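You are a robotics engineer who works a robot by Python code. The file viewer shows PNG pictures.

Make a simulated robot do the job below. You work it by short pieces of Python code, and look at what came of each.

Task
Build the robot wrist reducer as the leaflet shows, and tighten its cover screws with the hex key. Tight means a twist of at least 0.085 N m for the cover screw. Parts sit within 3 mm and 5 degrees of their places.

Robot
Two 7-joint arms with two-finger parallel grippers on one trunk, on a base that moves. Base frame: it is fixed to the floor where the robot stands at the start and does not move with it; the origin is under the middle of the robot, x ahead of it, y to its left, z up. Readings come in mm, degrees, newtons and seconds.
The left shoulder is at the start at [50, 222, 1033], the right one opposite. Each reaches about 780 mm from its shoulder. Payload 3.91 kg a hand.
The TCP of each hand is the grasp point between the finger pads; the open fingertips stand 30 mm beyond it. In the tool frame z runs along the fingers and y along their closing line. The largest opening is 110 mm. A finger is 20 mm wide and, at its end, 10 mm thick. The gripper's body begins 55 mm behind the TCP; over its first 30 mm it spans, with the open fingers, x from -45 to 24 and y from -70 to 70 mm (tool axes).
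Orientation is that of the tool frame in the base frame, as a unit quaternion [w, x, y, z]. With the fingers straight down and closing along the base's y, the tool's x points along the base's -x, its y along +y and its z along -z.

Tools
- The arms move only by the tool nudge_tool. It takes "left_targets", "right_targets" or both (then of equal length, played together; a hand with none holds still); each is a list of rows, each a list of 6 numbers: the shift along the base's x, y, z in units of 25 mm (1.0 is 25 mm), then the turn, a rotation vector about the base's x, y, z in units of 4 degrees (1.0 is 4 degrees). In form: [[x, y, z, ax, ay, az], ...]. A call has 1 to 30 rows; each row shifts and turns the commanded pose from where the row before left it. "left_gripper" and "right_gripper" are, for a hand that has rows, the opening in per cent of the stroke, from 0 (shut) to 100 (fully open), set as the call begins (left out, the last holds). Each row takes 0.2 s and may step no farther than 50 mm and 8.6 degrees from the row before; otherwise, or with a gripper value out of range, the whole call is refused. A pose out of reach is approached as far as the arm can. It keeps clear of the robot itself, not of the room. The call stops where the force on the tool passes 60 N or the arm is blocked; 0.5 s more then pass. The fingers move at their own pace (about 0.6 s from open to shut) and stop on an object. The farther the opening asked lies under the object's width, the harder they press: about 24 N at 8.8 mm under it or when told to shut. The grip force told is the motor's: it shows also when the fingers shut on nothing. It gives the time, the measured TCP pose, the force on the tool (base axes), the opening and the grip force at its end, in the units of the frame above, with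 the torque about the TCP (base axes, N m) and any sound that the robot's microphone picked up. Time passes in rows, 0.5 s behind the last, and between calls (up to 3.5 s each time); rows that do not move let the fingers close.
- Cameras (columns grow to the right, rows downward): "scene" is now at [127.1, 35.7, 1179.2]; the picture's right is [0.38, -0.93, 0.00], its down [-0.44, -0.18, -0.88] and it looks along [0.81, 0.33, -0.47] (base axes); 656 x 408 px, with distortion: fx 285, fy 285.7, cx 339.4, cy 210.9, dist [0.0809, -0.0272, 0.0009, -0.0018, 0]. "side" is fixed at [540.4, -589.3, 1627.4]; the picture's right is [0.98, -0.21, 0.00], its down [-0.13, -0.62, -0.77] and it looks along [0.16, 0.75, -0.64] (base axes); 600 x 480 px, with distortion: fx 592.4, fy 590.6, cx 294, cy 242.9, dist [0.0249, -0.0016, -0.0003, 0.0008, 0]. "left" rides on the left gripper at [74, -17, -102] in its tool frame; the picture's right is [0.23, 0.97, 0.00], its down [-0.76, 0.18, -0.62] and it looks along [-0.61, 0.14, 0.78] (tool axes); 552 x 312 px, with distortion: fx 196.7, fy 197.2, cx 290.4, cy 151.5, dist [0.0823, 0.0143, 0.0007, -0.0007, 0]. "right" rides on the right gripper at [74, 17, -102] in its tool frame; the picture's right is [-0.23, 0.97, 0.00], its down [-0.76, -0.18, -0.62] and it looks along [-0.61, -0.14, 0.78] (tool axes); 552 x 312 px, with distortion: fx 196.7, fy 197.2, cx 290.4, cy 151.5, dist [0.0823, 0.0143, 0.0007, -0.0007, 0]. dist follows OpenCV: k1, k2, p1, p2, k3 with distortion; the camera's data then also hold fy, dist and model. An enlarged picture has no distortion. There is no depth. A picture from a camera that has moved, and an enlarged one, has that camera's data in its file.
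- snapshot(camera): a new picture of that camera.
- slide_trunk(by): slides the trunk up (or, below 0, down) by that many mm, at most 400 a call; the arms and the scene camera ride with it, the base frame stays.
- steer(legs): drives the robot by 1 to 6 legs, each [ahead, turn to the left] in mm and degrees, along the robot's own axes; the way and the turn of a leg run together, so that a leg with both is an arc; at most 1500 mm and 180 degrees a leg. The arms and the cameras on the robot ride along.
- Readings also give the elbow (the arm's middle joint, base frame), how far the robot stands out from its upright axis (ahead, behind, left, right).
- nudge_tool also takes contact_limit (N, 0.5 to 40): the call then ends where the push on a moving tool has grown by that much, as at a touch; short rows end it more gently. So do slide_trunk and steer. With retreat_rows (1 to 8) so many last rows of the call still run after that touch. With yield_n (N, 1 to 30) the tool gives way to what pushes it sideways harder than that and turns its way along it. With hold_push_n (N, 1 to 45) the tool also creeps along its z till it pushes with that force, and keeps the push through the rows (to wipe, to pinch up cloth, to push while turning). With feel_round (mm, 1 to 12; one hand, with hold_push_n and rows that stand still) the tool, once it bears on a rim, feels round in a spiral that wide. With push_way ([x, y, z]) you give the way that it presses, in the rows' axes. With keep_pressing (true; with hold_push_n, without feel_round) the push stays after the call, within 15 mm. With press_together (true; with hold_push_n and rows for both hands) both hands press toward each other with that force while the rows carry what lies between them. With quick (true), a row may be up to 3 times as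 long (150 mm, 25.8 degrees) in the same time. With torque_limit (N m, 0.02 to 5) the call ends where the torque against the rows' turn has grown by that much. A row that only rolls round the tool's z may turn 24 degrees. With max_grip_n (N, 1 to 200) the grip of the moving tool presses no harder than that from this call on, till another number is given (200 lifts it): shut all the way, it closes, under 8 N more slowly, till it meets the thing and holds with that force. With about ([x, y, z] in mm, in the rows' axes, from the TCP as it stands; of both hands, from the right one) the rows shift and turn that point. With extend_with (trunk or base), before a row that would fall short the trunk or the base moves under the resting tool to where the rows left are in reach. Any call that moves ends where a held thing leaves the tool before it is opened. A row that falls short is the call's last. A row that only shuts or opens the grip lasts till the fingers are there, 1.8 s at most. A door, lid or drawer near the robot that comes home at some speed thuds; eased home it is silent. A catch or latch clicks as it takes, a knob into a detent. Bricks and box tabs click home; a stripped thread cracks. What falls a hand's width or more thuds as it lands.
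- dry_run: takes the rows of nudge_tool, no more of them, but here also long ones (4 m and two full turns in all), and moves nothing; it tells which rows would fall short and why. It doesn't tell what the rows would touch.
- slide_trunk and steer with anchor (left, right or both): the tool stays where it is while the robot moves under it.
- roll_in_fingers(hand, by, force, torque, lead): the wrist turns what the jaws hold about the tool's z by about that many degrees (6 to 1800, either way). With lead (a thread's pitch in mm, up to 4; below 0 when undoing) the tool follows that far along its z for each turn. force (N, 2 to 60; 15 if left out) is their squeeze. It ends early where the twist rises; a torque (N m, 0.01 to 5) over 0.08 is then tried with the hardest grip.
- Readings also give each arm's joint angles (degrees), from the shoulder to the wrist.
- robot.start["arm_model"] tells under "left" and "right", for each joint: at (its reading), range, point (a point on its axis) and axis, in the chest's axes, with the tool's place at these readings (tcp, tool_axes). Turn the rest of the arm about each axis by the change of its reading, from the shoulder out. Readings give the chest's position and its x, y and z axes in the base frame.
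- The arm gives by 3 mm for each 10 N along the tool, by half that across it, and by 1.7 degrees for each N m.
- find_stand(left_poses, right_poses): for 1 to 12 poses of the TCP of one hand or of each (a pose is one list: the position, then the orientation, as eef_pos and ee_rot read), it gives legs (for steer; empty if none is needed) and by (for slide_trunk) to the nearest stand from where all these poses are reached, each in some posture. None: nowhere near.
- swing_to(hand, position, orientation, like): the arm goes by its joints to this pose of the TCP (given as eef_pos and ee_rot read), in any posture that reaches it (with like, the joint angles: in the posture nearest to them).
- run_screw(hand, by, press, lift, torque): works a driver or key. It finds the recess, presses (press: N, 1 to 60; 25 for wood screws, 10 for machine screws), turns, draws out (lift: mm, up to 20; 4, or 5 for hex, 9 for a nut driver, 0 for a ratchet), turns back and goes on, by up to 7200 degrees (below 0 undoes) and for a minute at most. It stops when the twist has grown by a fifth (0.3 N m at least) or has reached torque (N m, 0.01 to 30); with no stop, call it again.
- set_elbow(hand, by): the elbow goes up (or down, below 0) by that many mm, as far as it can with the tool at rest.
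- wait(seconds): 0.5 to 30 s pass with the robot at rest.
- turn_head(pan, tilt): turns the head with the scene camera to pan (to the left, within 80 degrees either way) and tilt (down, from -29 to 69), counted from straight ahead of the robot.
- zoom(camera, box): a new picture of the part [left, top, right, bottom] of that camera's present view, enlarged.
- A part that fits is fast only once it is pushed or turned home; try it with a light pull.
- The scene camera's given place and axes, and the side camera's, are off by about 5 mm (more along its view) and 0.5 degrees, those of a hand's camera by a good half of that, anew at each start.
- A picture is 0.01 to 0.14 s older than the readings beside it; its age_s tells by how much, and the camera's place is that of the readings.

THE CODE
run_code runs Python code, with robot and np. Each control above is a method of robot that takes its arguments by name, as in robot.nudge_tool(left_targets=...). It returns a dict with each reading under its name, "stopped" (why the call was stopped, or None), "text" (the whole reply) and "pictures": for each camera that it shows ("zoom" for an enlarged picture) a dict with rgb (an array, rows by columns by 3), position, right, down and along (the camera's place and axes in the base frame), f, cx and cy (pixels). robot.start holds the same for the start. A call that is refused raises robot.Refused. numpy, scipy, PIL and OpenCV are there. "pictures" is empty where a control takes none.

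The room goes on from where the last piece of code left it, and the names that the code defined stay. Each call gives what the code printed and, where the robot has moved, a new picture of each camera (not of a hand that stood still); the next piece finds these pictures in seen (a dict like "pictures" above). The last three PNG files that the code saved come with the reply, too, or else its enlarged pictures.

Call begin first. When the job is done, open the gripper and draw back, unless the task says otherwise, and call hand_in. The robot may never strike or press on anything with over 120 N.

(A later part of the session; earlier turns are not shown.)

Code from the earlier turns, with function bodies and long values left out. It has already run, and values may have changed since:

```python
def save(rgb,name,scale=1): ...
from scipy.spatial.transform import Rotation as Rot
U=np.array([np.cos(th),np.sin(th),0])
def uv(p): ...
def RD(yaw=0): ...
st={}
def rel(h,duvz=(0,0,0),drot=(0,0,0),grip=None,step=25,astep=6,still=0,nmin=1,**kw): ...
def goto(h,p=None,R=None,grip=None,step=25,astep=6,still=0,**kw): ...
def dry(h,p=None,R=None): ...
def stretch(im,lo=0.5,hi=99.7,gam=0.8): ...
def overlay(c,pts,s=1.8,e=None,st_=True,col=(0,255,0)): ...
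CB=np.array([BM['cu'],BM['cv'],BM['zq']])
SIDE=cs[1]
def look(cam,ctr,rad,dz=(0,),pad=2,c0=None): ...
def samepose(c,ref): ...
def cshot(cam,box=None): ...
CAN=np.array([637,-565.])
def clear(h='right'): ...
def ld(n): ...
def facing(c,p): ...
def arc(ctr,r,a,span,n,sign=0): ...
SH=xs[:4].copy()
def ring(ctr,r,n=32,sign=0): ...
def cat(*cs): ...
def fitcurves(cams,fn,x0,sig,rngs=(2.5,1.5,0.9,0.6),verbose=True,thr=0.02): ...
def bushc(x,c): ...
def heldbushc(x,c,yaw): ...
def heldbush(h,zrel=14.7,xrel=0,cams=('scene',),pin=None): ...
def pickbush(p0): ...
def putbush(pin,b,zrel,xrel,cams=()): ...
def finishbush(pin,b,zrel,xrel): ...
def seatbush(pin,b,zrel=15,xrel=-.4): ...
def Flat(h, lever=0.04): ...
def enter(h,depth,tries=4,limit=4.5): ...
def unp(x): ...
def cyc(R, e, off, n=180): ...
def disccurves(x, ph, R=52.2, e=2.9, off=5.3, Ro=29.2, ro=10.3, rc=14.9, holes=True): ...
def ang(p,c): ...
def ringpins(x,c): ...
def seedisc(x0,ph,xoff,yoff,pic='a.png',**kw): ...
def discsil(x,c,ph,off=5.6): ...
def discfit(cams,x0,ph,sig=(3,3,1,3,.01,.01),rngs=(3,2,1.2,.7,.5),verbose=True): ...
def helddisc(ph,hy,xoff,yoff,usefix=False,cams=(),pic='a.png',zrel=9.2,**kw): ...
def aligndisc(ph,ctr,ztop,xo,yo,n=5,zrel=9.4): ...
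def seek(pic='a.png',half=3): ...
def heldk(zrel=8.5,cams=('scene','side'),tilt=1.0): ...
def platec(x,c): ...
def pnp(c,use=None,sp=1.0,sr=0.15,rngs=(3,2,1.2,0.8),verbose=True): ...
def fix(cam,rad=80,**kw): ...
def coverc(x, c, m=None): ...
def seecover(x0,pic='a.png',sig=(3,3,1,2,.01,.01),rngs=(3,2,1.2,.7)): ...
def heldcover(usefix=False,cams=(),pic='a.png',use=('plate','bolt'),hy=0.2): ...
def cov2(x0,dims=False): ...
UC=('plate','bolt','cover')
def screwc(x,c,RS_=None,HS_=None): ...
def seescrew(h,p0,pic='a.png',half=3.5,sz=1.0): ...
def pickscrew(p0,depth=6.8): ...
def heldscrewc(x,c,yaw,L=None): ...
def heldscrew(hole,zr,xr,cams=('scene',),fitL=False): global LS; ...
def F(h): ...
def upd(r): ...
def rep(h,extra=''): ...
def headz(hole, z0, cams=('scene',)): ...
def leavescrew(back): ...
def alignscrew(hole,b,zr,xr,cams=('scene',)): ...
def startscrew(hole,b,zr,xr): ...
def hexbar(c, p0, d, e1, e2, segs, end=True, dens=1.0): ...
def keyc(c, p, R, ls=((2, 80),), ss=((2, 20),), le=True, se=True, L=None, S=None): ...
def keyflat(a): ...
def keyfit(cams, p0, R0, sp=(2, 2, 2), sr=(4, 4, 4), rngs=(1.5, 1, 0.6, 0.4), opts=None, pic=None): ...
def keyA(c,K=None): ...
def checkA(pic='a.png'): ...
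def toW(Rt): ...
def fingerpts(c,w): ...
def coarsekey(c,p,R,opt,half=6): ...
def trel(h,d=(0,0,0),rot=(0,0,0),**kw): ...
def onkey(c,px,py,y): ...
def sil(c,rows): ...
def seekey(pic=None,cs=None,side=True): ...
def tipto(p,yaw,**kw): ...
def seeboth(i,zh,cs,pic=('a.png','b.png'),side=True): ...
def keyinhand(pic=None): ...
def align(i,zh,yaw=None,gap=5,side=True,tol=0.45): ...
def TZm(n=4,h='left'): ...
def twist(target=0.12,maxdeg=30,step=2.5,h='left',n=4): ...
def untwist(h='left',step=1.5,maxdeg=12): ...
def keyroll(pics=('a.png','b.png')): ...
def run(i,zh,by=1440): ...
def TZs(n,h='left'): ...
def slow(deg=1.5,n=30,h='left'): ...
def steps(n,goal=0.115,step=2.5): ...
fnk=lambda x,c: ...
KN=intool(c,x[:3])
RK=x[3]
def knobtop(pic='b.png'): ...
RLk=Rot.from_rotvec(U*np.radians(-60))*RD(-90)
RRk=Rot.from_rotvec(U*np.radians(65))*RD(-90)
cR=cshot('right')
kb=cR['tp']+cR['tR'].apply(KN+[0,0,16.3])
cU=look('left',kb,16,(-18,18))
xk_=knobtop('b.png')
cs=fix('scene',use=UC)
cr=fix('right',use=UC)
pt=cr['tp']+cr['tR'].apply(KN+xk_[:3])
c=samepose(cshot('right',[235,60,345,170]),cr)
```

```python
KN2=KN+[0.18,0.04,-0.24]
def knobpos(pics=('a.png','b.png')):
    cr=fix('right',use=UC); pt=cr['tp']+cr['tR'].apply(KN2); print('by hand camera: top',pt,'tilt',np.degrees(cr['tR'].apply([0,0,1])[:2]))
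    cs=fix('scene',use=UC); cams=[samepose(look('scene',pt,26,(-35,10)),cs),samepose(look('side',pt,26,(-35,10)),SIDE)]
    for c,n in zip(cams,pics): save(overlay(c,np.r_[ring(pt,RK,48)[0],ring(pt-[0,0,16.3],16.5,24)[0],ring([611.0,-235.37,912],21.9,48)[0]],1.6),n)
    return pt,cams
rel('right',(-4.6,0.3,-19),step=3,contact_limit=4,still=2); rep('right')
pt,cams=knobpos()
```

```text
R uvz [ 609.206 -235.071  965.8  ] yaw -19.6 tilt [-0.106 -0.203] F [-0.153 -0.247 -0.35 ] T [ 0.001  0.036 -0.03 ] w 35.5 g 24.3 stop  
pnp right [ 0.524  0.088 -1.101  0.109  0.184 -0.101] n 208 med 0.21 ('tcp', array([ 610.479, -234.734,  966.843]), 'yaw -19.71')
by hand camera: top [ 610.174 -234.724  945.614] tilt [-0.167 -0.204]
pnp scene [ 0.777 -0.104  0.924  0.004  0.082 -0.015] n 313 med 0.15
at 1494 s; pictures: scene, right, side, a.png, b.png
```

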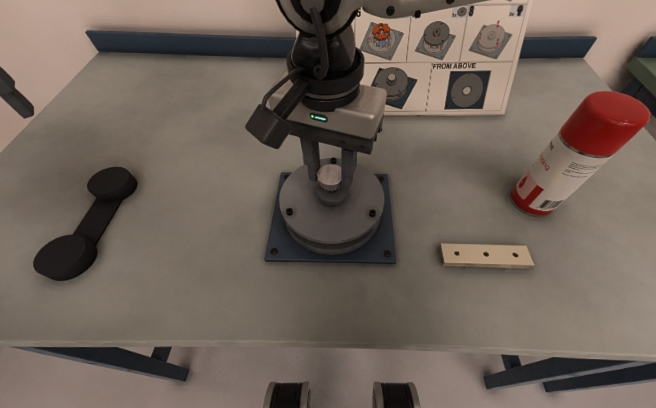

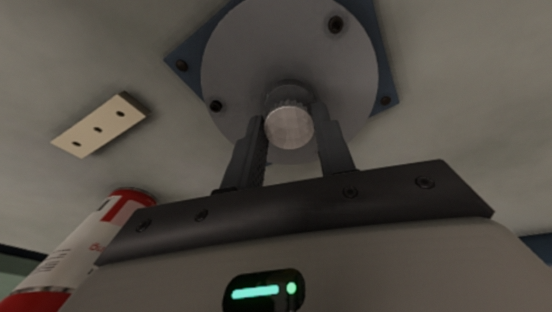

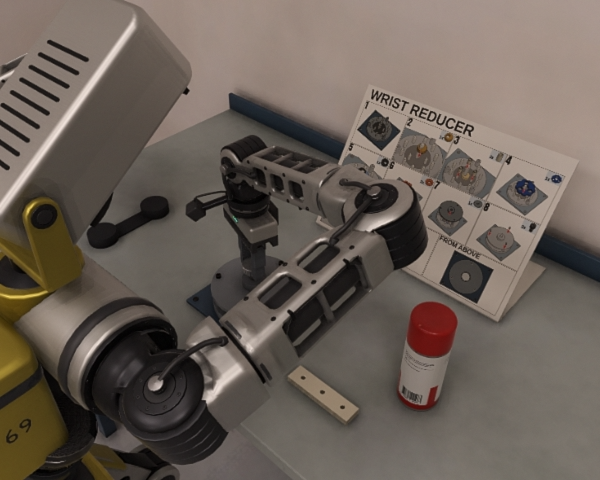

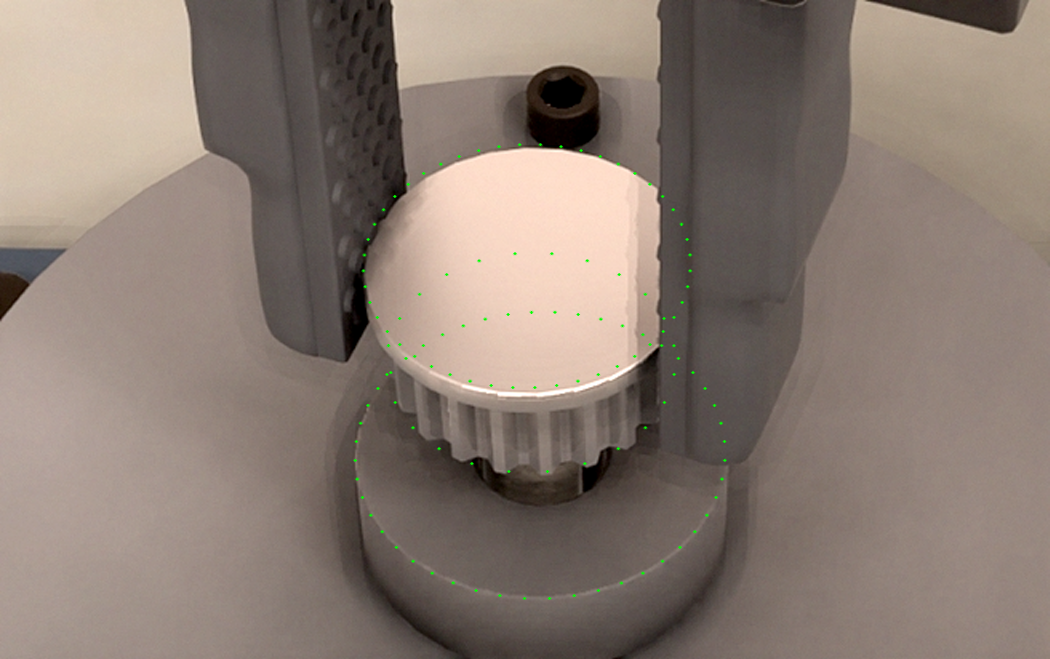

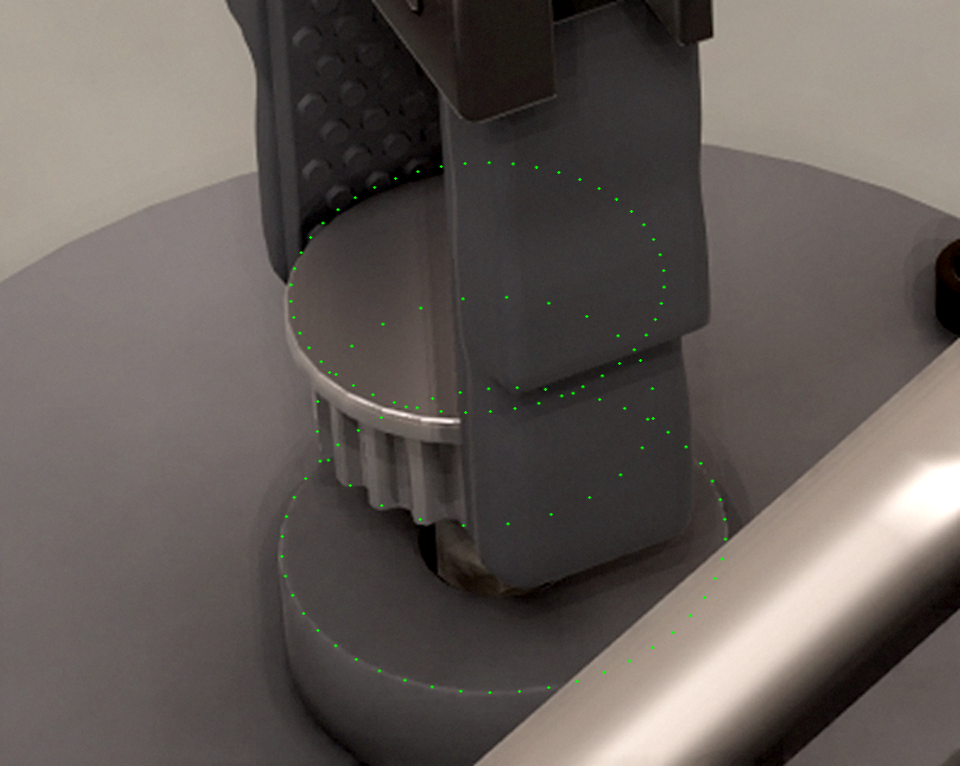

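```python
rel('right',(0.8,-0.6,-2.5),step=1,still=2); rep('right')
pt,cams=knobpos()
d=SH[:2]-pt[:2]; print(d)
if np.linalg.norm(d)<0.5: d=d*0
r=rel('right',(d[0],d[1],-1),still=1)
r=rel('right',(0,0,-12),step=0.7,contact_limit=4.5,still=2,ok=True); rep('right')
upd(robot.wait(seconds=1)); rep('right'); pt,cams=knobpos(); knobtop('c.png');
```

```text
R uvz [ 609.331 -236.268  964.6  ] yaw -19.6 tilt [-0.106 -0.203] F [-0.198 -0.018 -0.51 ] T [0.006 0.008 0.02 ] w 35.5 g 23.7 stop  
pnp right [ 1.283 -0.491 -0.572  0.06   0.188 -0.157] n 210 med 0.20 ('tcp', array([ 611.643, -234.909,  964.624]), 'yaw -19.69')
by hand camera: top [ 611.311 -234.882  943.395] tilt [-0.243 -0.159]
pnp scene [ 0.726 -0.071  0.864 -0.004  0.074 -0.016] n 312 med 0.16 
[-0.312 -0.486]
STOPPED stopped in row 10 (right hand): the force on the tool changed by as much as was asked; the commanded pose now lies on the row's line, as far along as the tool got
R uvz [ 608.996 -235.535  958.3  ] yaw -19.8 tilt [ 0.304 -0.16 ] F [ 0.779  0.056 -0.6  ] T [ 0.019 -0.026 -0.03 ] w 35.5 g 23.9 stop stopped in row 10 (right hand): the forc 
R uvz [ 609.404 -234.967  959.8  ] yaw -19.7 tilt [-0.155 -0.048] F [1.592 0.125 0.17 ] T [-0.006 -0.094  0.03 ] w 35.5 g 24.3 stop  
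pnp right [ 0.861 -0.186 -0.183  0.123  0.166 -0.074] n 210 med 0.20 ('tcp', array([ 611.198, -235.288,  959.946]), 'yaw -19.69')
by hand camera: top [ 610.84  -235.204  938.718] tilt [-0.311 -0.005]
pnp scene [ 0.648 -0.37   0.861  0.019  0.064  0.007] n 310 med 0.16 
fit [ 0.805  0.067 -0.882  0.077 -1.302] [(72, 0.06)]
at 1500 s; pictures: scene, right, side, a.png, b.png, c.png
```

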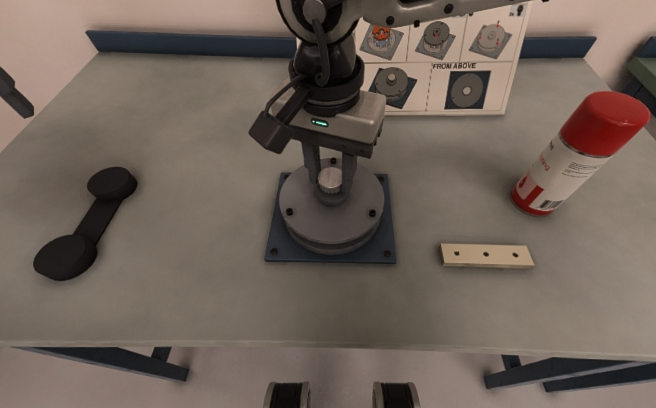

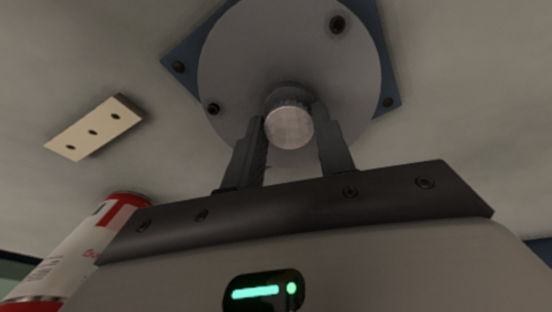

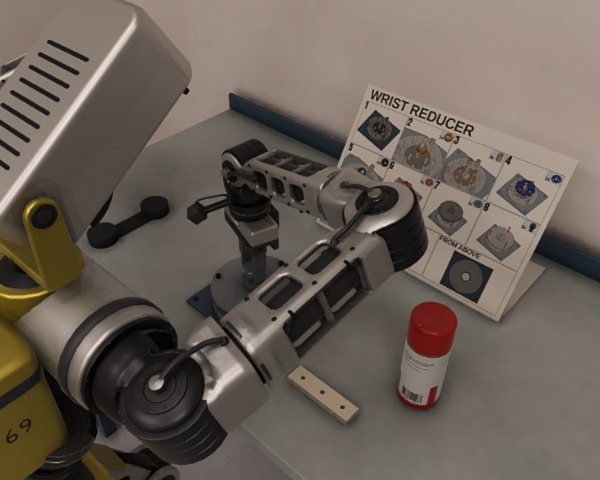

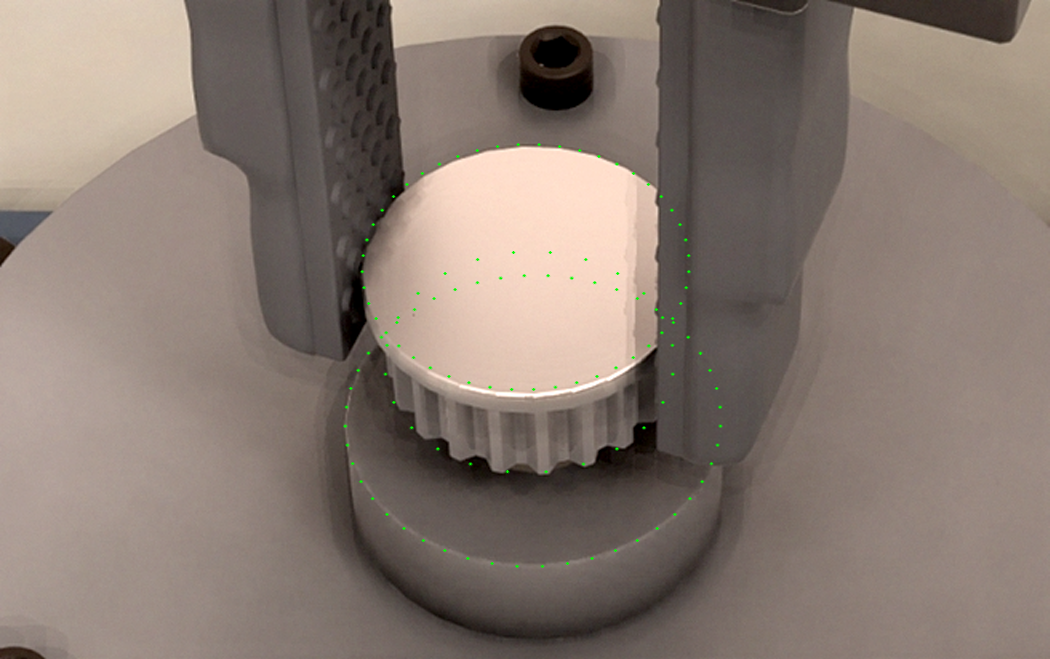

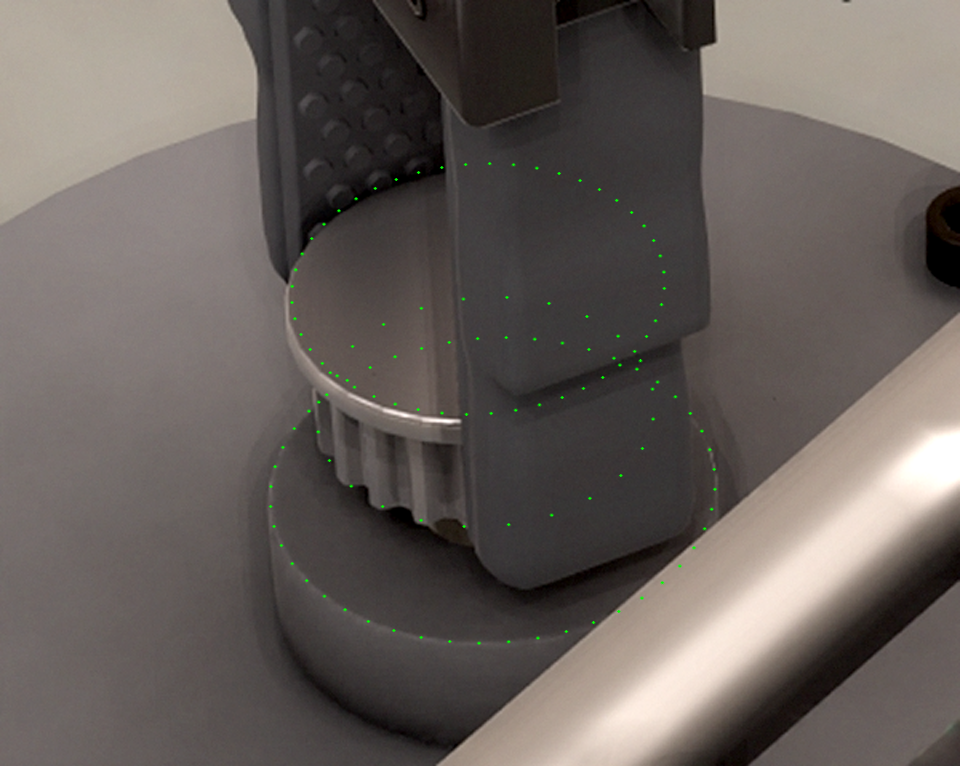

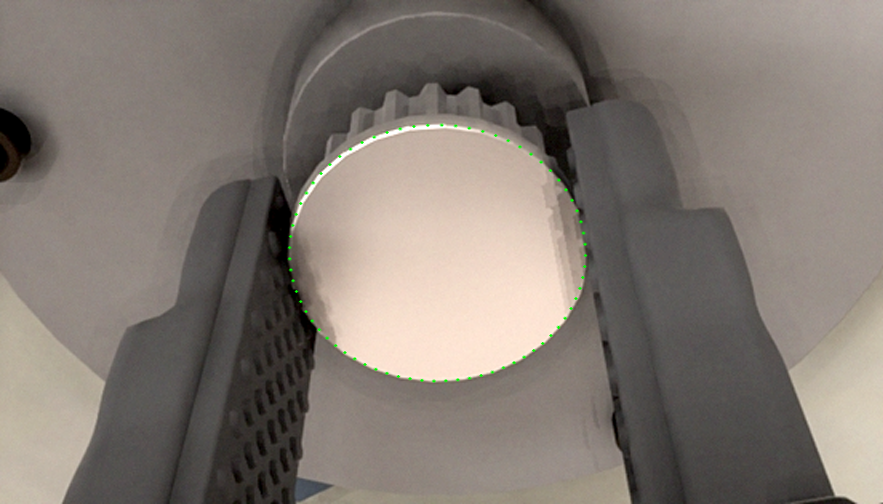

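```python
rel('right',(0.4,0,0),still=3); rep('right')
r=rel('right',(0,0,-7),step=0.6,contact_limit=8,still=3,ok=True); rep('right')
upd(robot.wait(seconds=1)); rep('right'); pt,cams=knobpos(); knobtop('c.png');
```

```text
R uvz [ 609.742 -234.84   959.3  ] yaw -19.7 tilt [-0.155 -0.048] F [1.062 0.382 1.34 ] T [ 0.011 -0.07  -0.02 ] w 35.5 g 24.2 stop  
R uvz [ 609.894 -234.457  950.8  ] yaw -19.7 tilt [-0.208 -0.15 ] F [0.77  0.678 0.03 ] T [ 0.01 -0.02 -0.01] w 35.5 g 24.2 stop  
R uvz [ 609.894 -234.457  950.9  ] yaw -19.7 tilt [-0.208 -0.15 ] F [ 0.268 -0.107 -0.71 ] T [ 0.028  0.005 -0.02 ] w 35.5 g 23.7 stop  
pnp right [ 0.837 -0.378 -0.326  0.036  0.154 -0.121] n 211 med 0.24 ('tcp', array([ 611.803, -235.292,  951.558]), 'yaw -19.71')
by hand camera: top [ 611.415 -235.219  930.33 ] tilt [-0.394 -0.034]
pnp scene [ 0.571  0.021  0.677 -0.013  0.04  -0.021] n 310 med 0.16 
fit [ 0.797  0.062 -0.889  0.057 -1.413] [(72, 0.06)]
at 1505 s; pictures: scene, right, side, a.png, b.png, c.png
```

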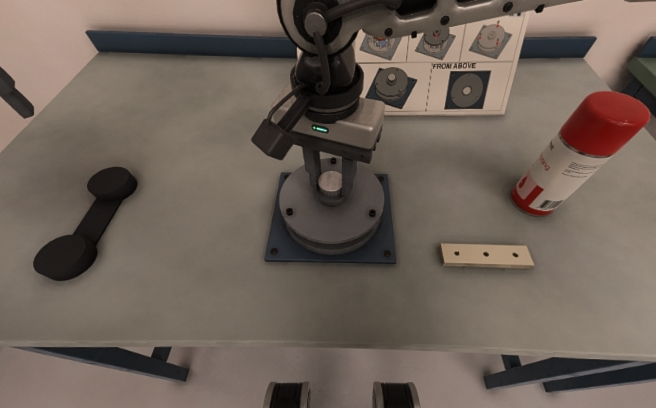

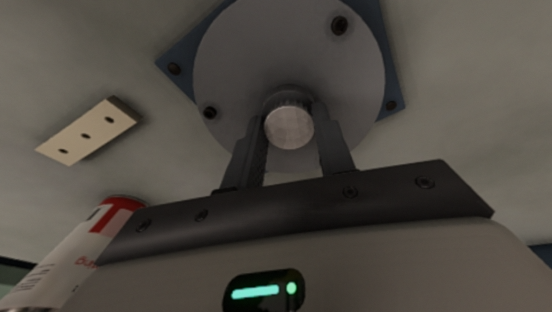

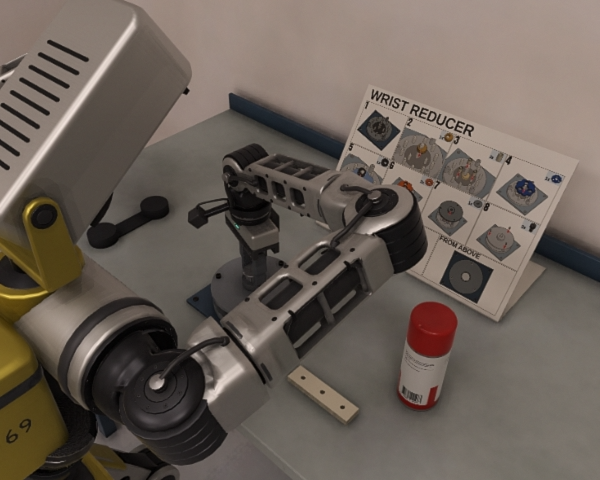

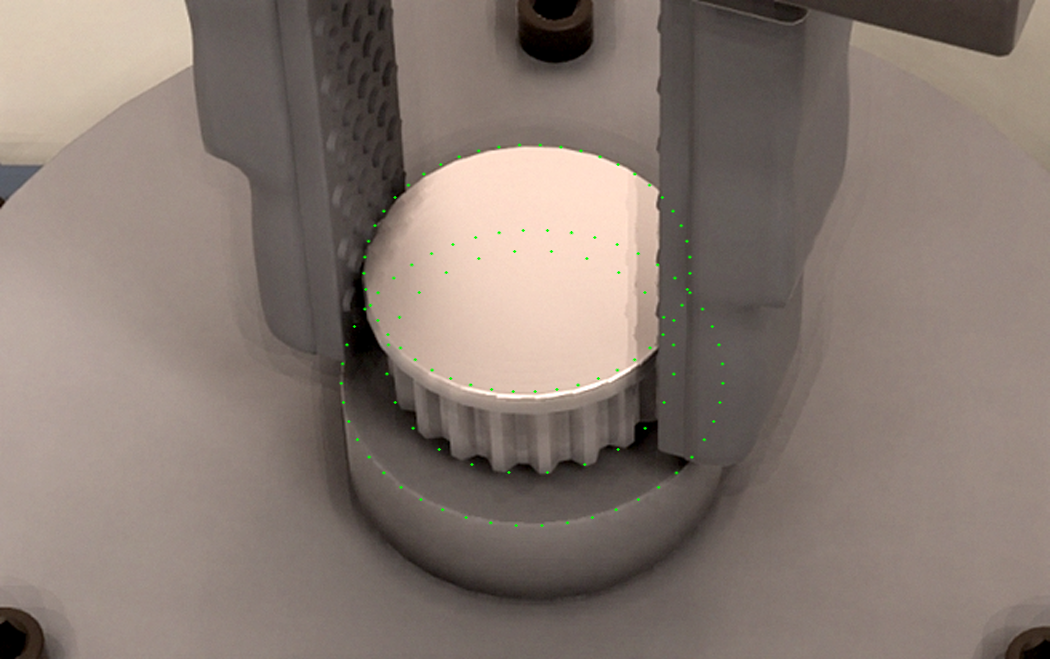

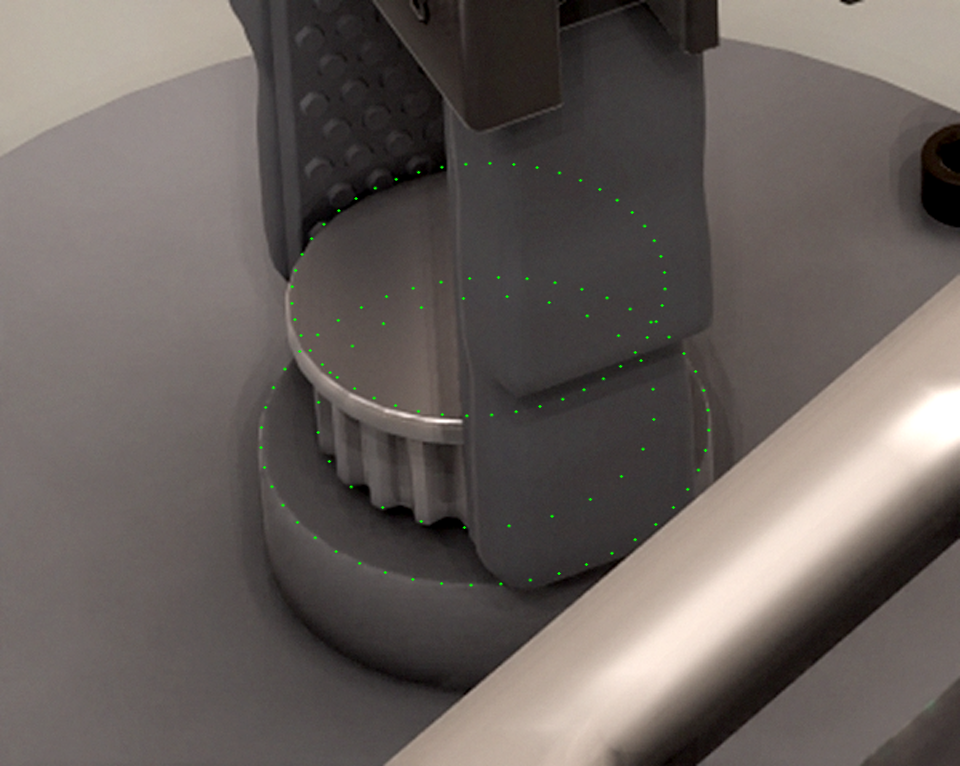

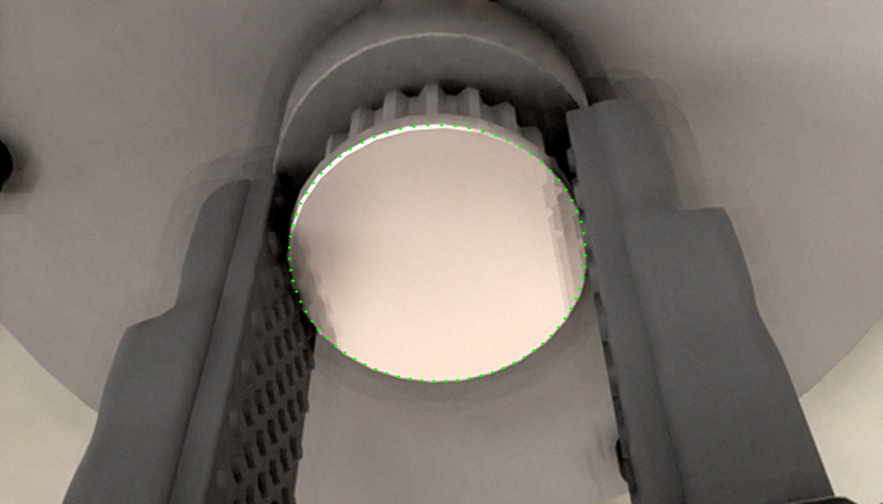

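```python
r=rel('right',(0,0,-6),step=0.4,contact_limit=9,still=3,ok=True); rep('right')
upd(robot.wait(seconds=1)); rep('right'); pt,cams=knobpos(); knobtop('c.png');
```

```text
['heard: snap']
STOPPED stopped in row 14 (right hand): the force on the tool changed by as much as was asked; the commanded pose now lies on the row's line, as far along as the tool got
R uvz [ 608.425 -235.987  951.1  ] yaw -19.6 tilt [0.005 0.256] F [ 1.507 -1.329  1.   ] T [ 0.036 -0.001  0.01 ] w 35.5 g 24.6 stop stopped in row 14 (right hand): the forc 
R uvz [ 608.425 -235.987  951.1  ] yaw -19.6 tilt [0.106 0.203] F [ 1.862 -0.082  0.32 ] T [-0.014 -0.088  0.   ] w 35.5 g 23.7 stop  
pnp right [ 0.966 -0.283 -0.346  0.006  0.057 -0.084] n 218 med 0.23 ('tcp', array([ 612.024, -235.512,  950.236]), 'yaw -19.70')
by hand camera: top [ 611.754 -235.321  929.007] tilt [-0.074  0.287]
pnp scene [ 0.448 -0.213  0.588 -0.     0.027 -0.005] n 307 med 0.17 
fit [ 0.752  0.046 -0.865 -0.14  -1.095] [(72, 0.05)]
at 1509 s; pictures: scene, side, a.png, b.png, c.png
```

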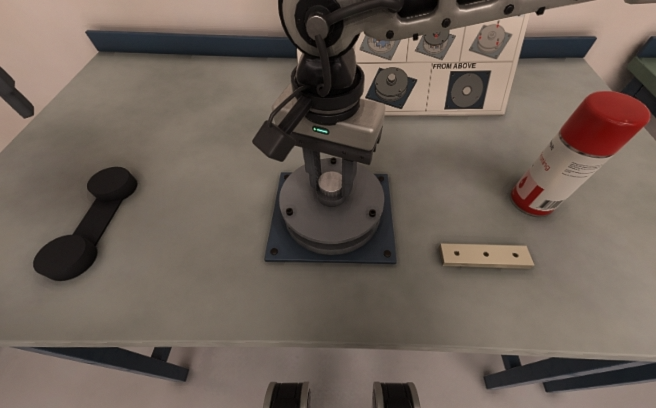

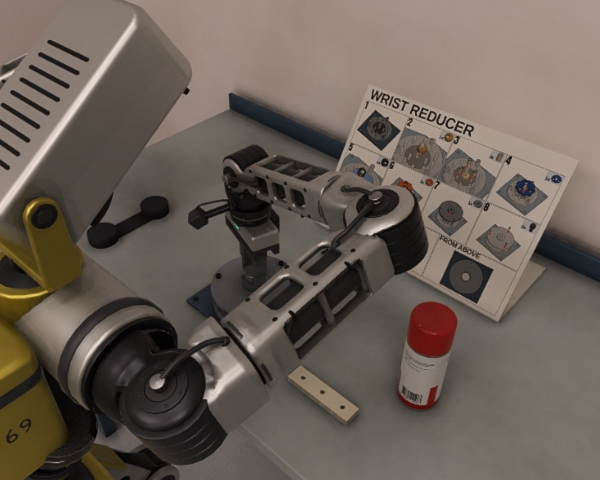

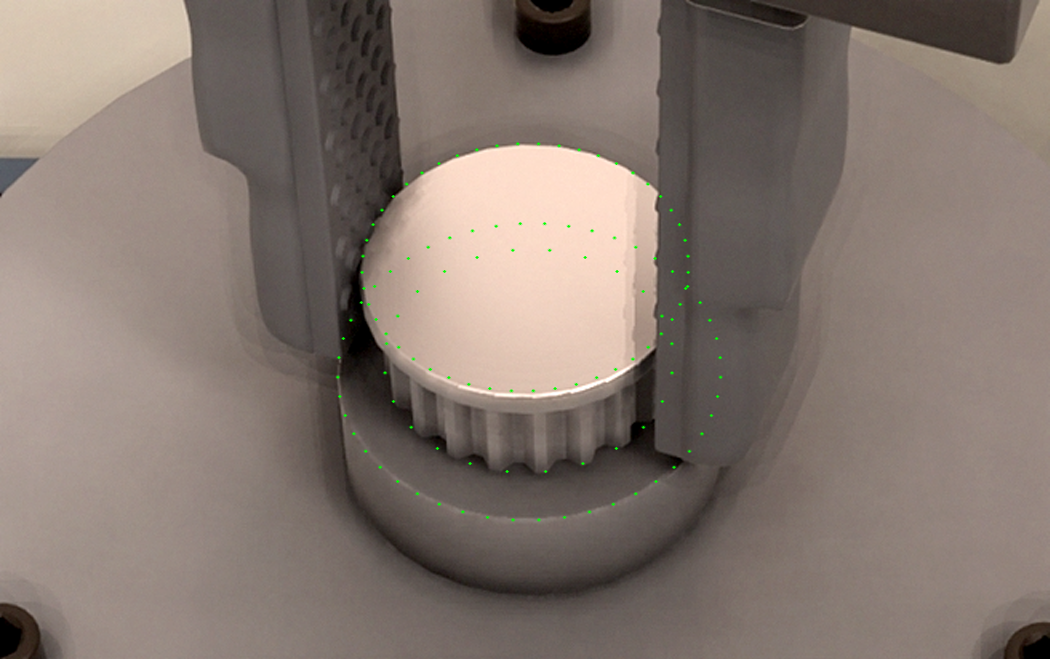

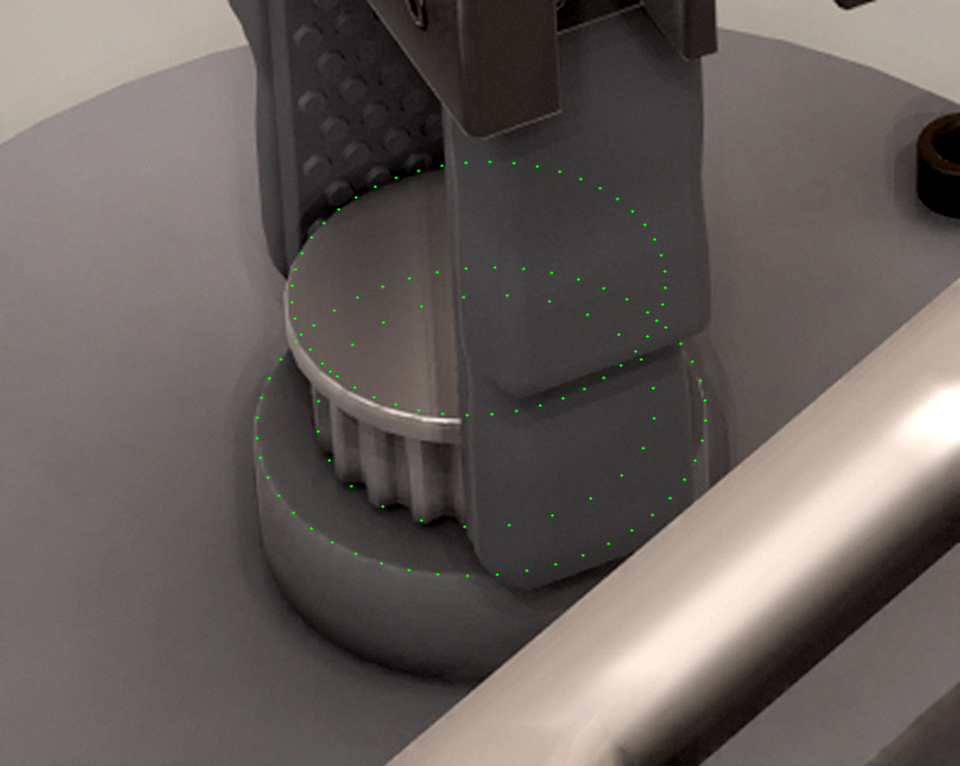

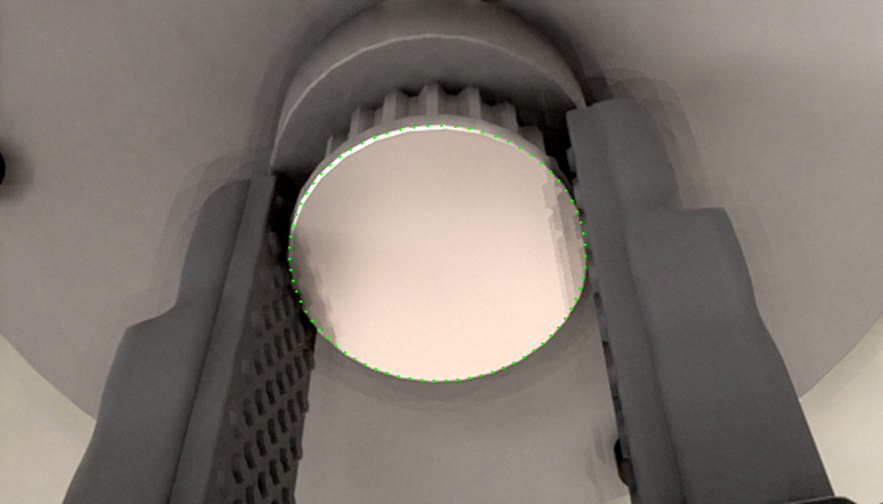

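```python
r=rel('right',(0,0,2.0),step=0.3,contact_limit=3,still=3,ok=True); rep('right')
upd(robot.wait(seconds=1)); rep('right'); pt,cams=knobpos(pics=())
if not r['stopped']: print('pull did not build up')
rel('right',(0,0,-0.5),still=2); rep('right')
```

```text
R uvz [ 608.425 -235.987  951.1  ] yaw -19.6 tilt [0.106 0.203] F [ 2.782  0.599 -2.01 ] T [ 0.021 -0.04  -0.04 ] w 35.5 g 24.3 stop  
R uvz [ 608.425 -235.987  951.1  ] yaw -19.6 tilt [0.106 0.203] F [ 3.024  0.13  -1.8  ] T [-0.005 -0.058  0.02 ] w 35.5 g 24.3 stop  
pnp right [ 0.961 -0.266 -0.397  0.011  0.074 -0.063] n 214 med 0.21 ('tcp', array([ 612.037, -235.521,  950.206]), 'yaw -19.68')
by hand camera: top [ 611.764 -235.333  928.977] tilt [-0.081  0.278]
pnp scene [ 0.585 -0.156  0.791 -0.005  0.062 -0.016] n 310 med 0.19 
pull did not build up
R uvz [ 608.425 -235.987  951.1  ] yaw -19.6 tilt [0.106 0.203] F [ 2.864  0.233 -2.18 ] T [ 0.027 -0.031  0.01 ] w 35.5 g 24.4 stop
at 1513 s; pictures: scene, side, 2648_zoom.png, 2650_zoom.png, 2652_zoom.png
```

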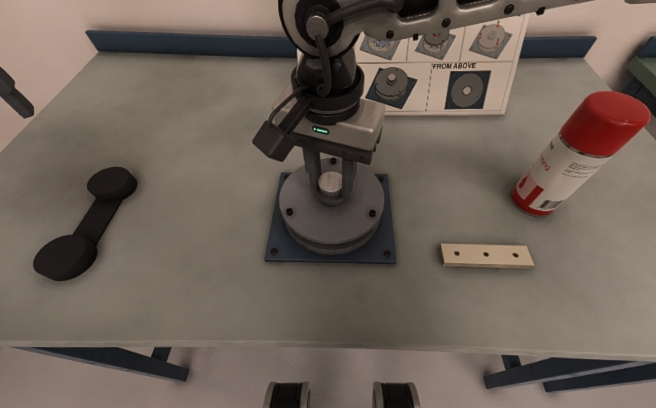

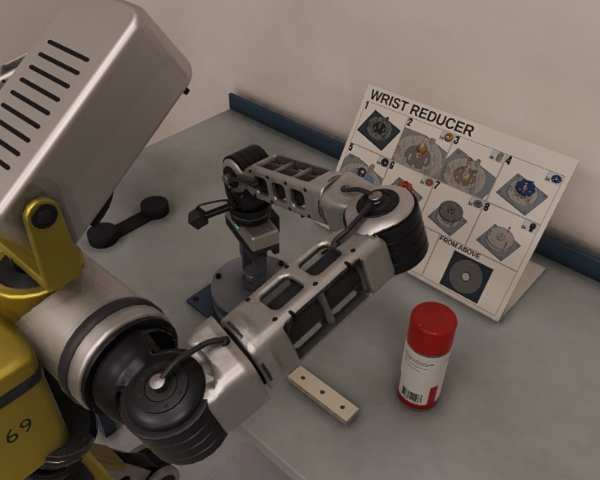

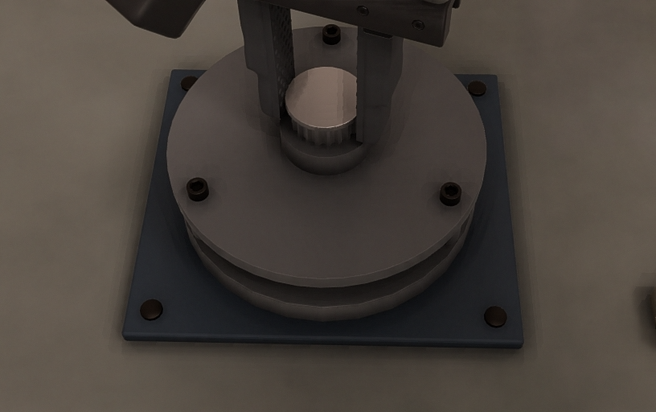

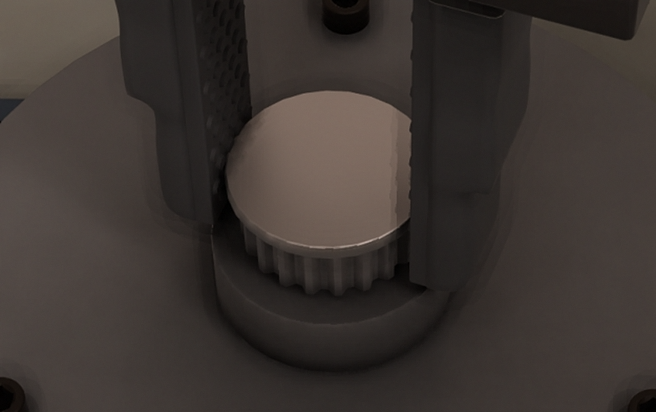

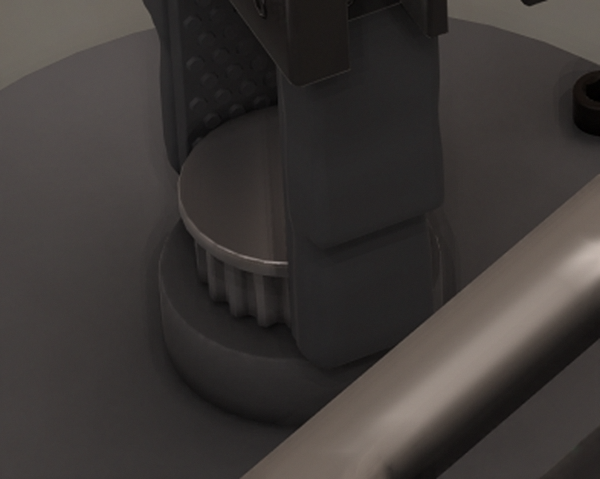

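```python
rel('right',(0.4,0,-1.3),still=3); rep('right')
rel('right',grip=60,still=4); rep('right')
rel('right',(0,0,70),step=8); goto('right',(590,-380,1090),RD(-50),step=20); print(clear())
goto('right',(540,-480,1130),RD(-60),grip=100,step=20,still=2); rep('right'); print(clear())
rel('left',(-40,20,40),grip=100,still=2); rep('left')
upd(robot.wait(seconds=2))
cs=fix('scene',use=UC)
c1=samepose(look('scene',np.r_[CB[:2],890],100,(-30,40)),cs); c2=samepose(look('side',np.r_[CB[:2],890],100,(-30,40)),SIDE)
save(stretch(c1['rgb']),'a.png',1.6); save(stretch(c2['rgb']),'b.png',1.6)
for i in range(3): seeboth(i,903.8,cs,pic=())
cams=[samepose(look('scene',(611,-235.4,920),26,(-12,12)),cs),samepose(look('side',(611,-235.4,920),26,(-12,12)),SIDE)]
def fk(x,c):
    a=facing(c,x[:3]); return cat(arc(x[:3],18.05,a+180,75,40,0))
x=fitcurves(cams,fk,[611.2,-235.3,928.6],[2,2,2],rngs=(1,.6,.4)); save(overlay(cams[1],np.r_[ring(x,18.05,48)[0]],1.6),'c.png')
```

```text
R uvz [ 608.425 -235.987  951.1  ] yaw -19.6 tilt [0.106 0.203] F [ 0.851 -0.033  0.3  ] T [ 0.037 -0.051 -0.01 ] w 35.5 g 24.2 stop  
R uvz [ 608.425 -235.987  951.1  ] yaw -19.6 tilt [0.106 0.203] F [0.054 0.023 0.06 ] T [-0.03   0.009  0.   ] w 65.8 g 0.0 stop  
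axis-to-can [255, 245] elbow [ 483. -646. 1247.] j [123.3, 38.7, -96.9, 111.1, -60.7, 94.4, -58.2] chest z 1116
R uvz [ 541.17  -479.871 1130.1  ] yaw -60.1 tilt [0.186 0.478] F [-0.107 -0.132 -0.32 ] T [-0.01  0.02  0.01] w 109.5 g 0.2 stop  
axis-to-can [303, 283] elbow [ 403. -721. 1236.] j [133.0, 59.1, -96.4, 118.8, -55.3, 105.2, -56.6] chest z 1117
L uvz [ 575.92  148.91 1088.  ] yaw -149.8 tilt [0.005 0.114] F [-0.08  -0.214 -0.18 ] T [-0.03   0.009  0.03 ] w 109.9 g 0.1 stop  
pnp scene [ 0.878  0.068  0.998 -0.018  0.108 -0.029] n 310 med 0.17 
fit [ 678.586 -236.965  904.086] [(52, 0.09), (52, 0.09)]
fit [ 578.92  -176.371  904.059] [(52, 0.11), (52, 0.09)]
fit [ 576.347 -293.083  904.093] [(52, 0.1), (52, 0.11)]
fit [ 611.305 -235.542  929.215] [(40, 0.07), (40, 0.07)]
at 1524 s; pictures: scene, right, left, side, a.png, b.png, c.png
```

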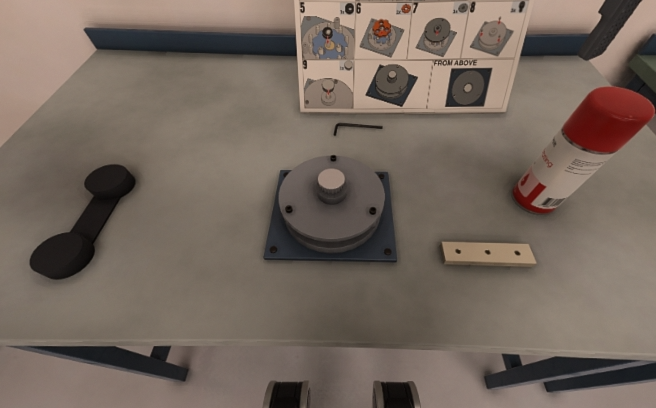

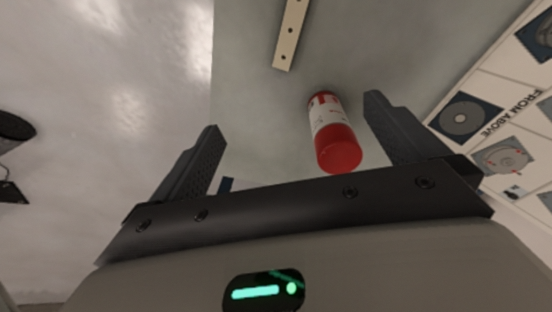

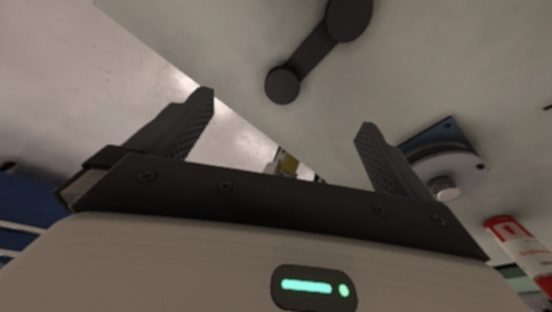

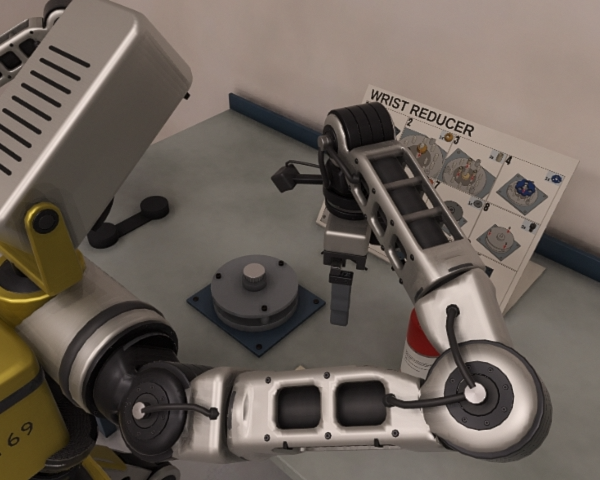

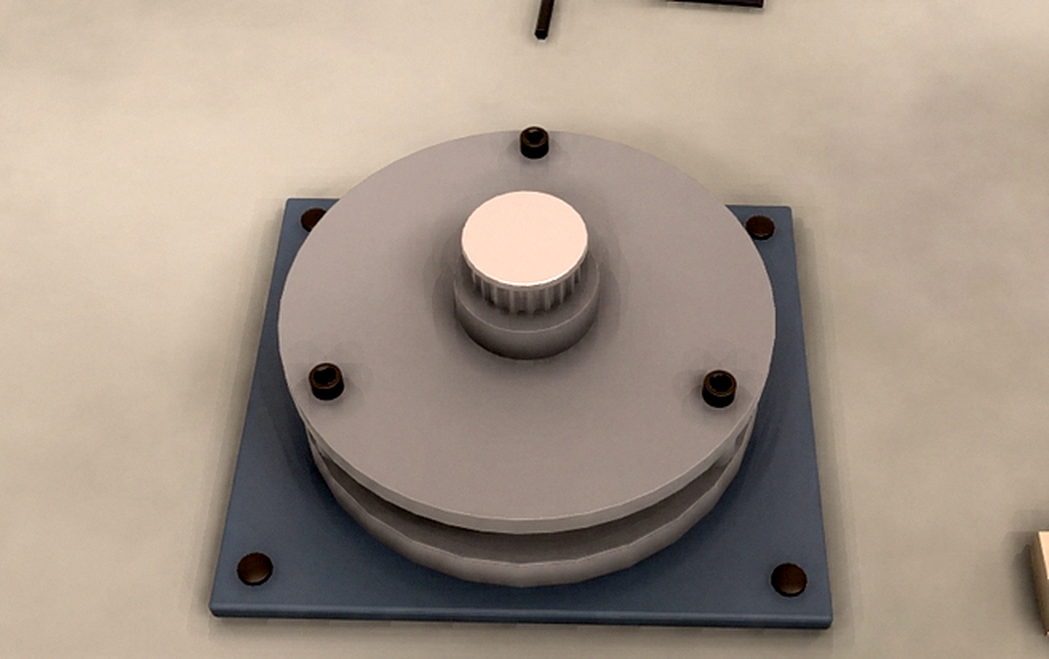

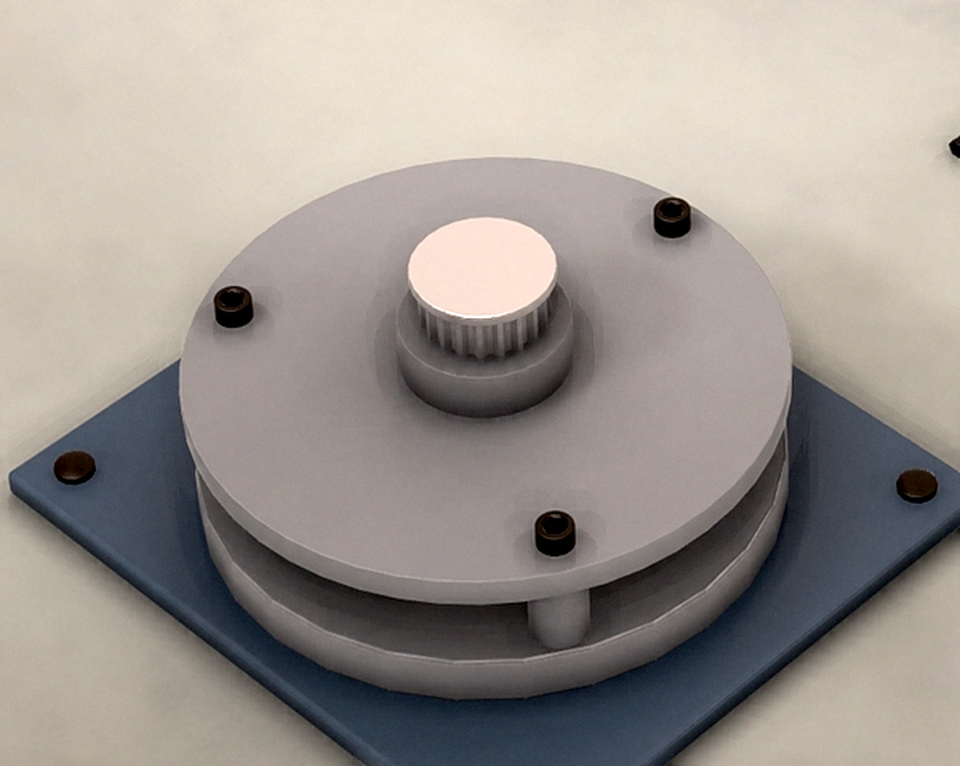

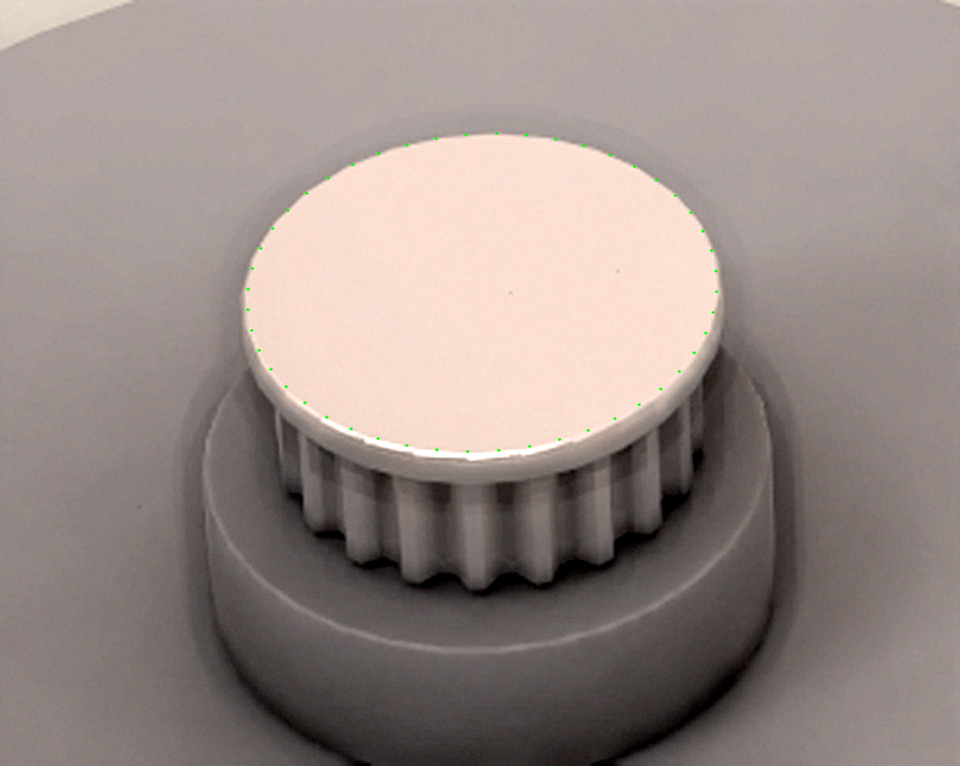

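Request:
hand_in()

```text
Handed in.
```

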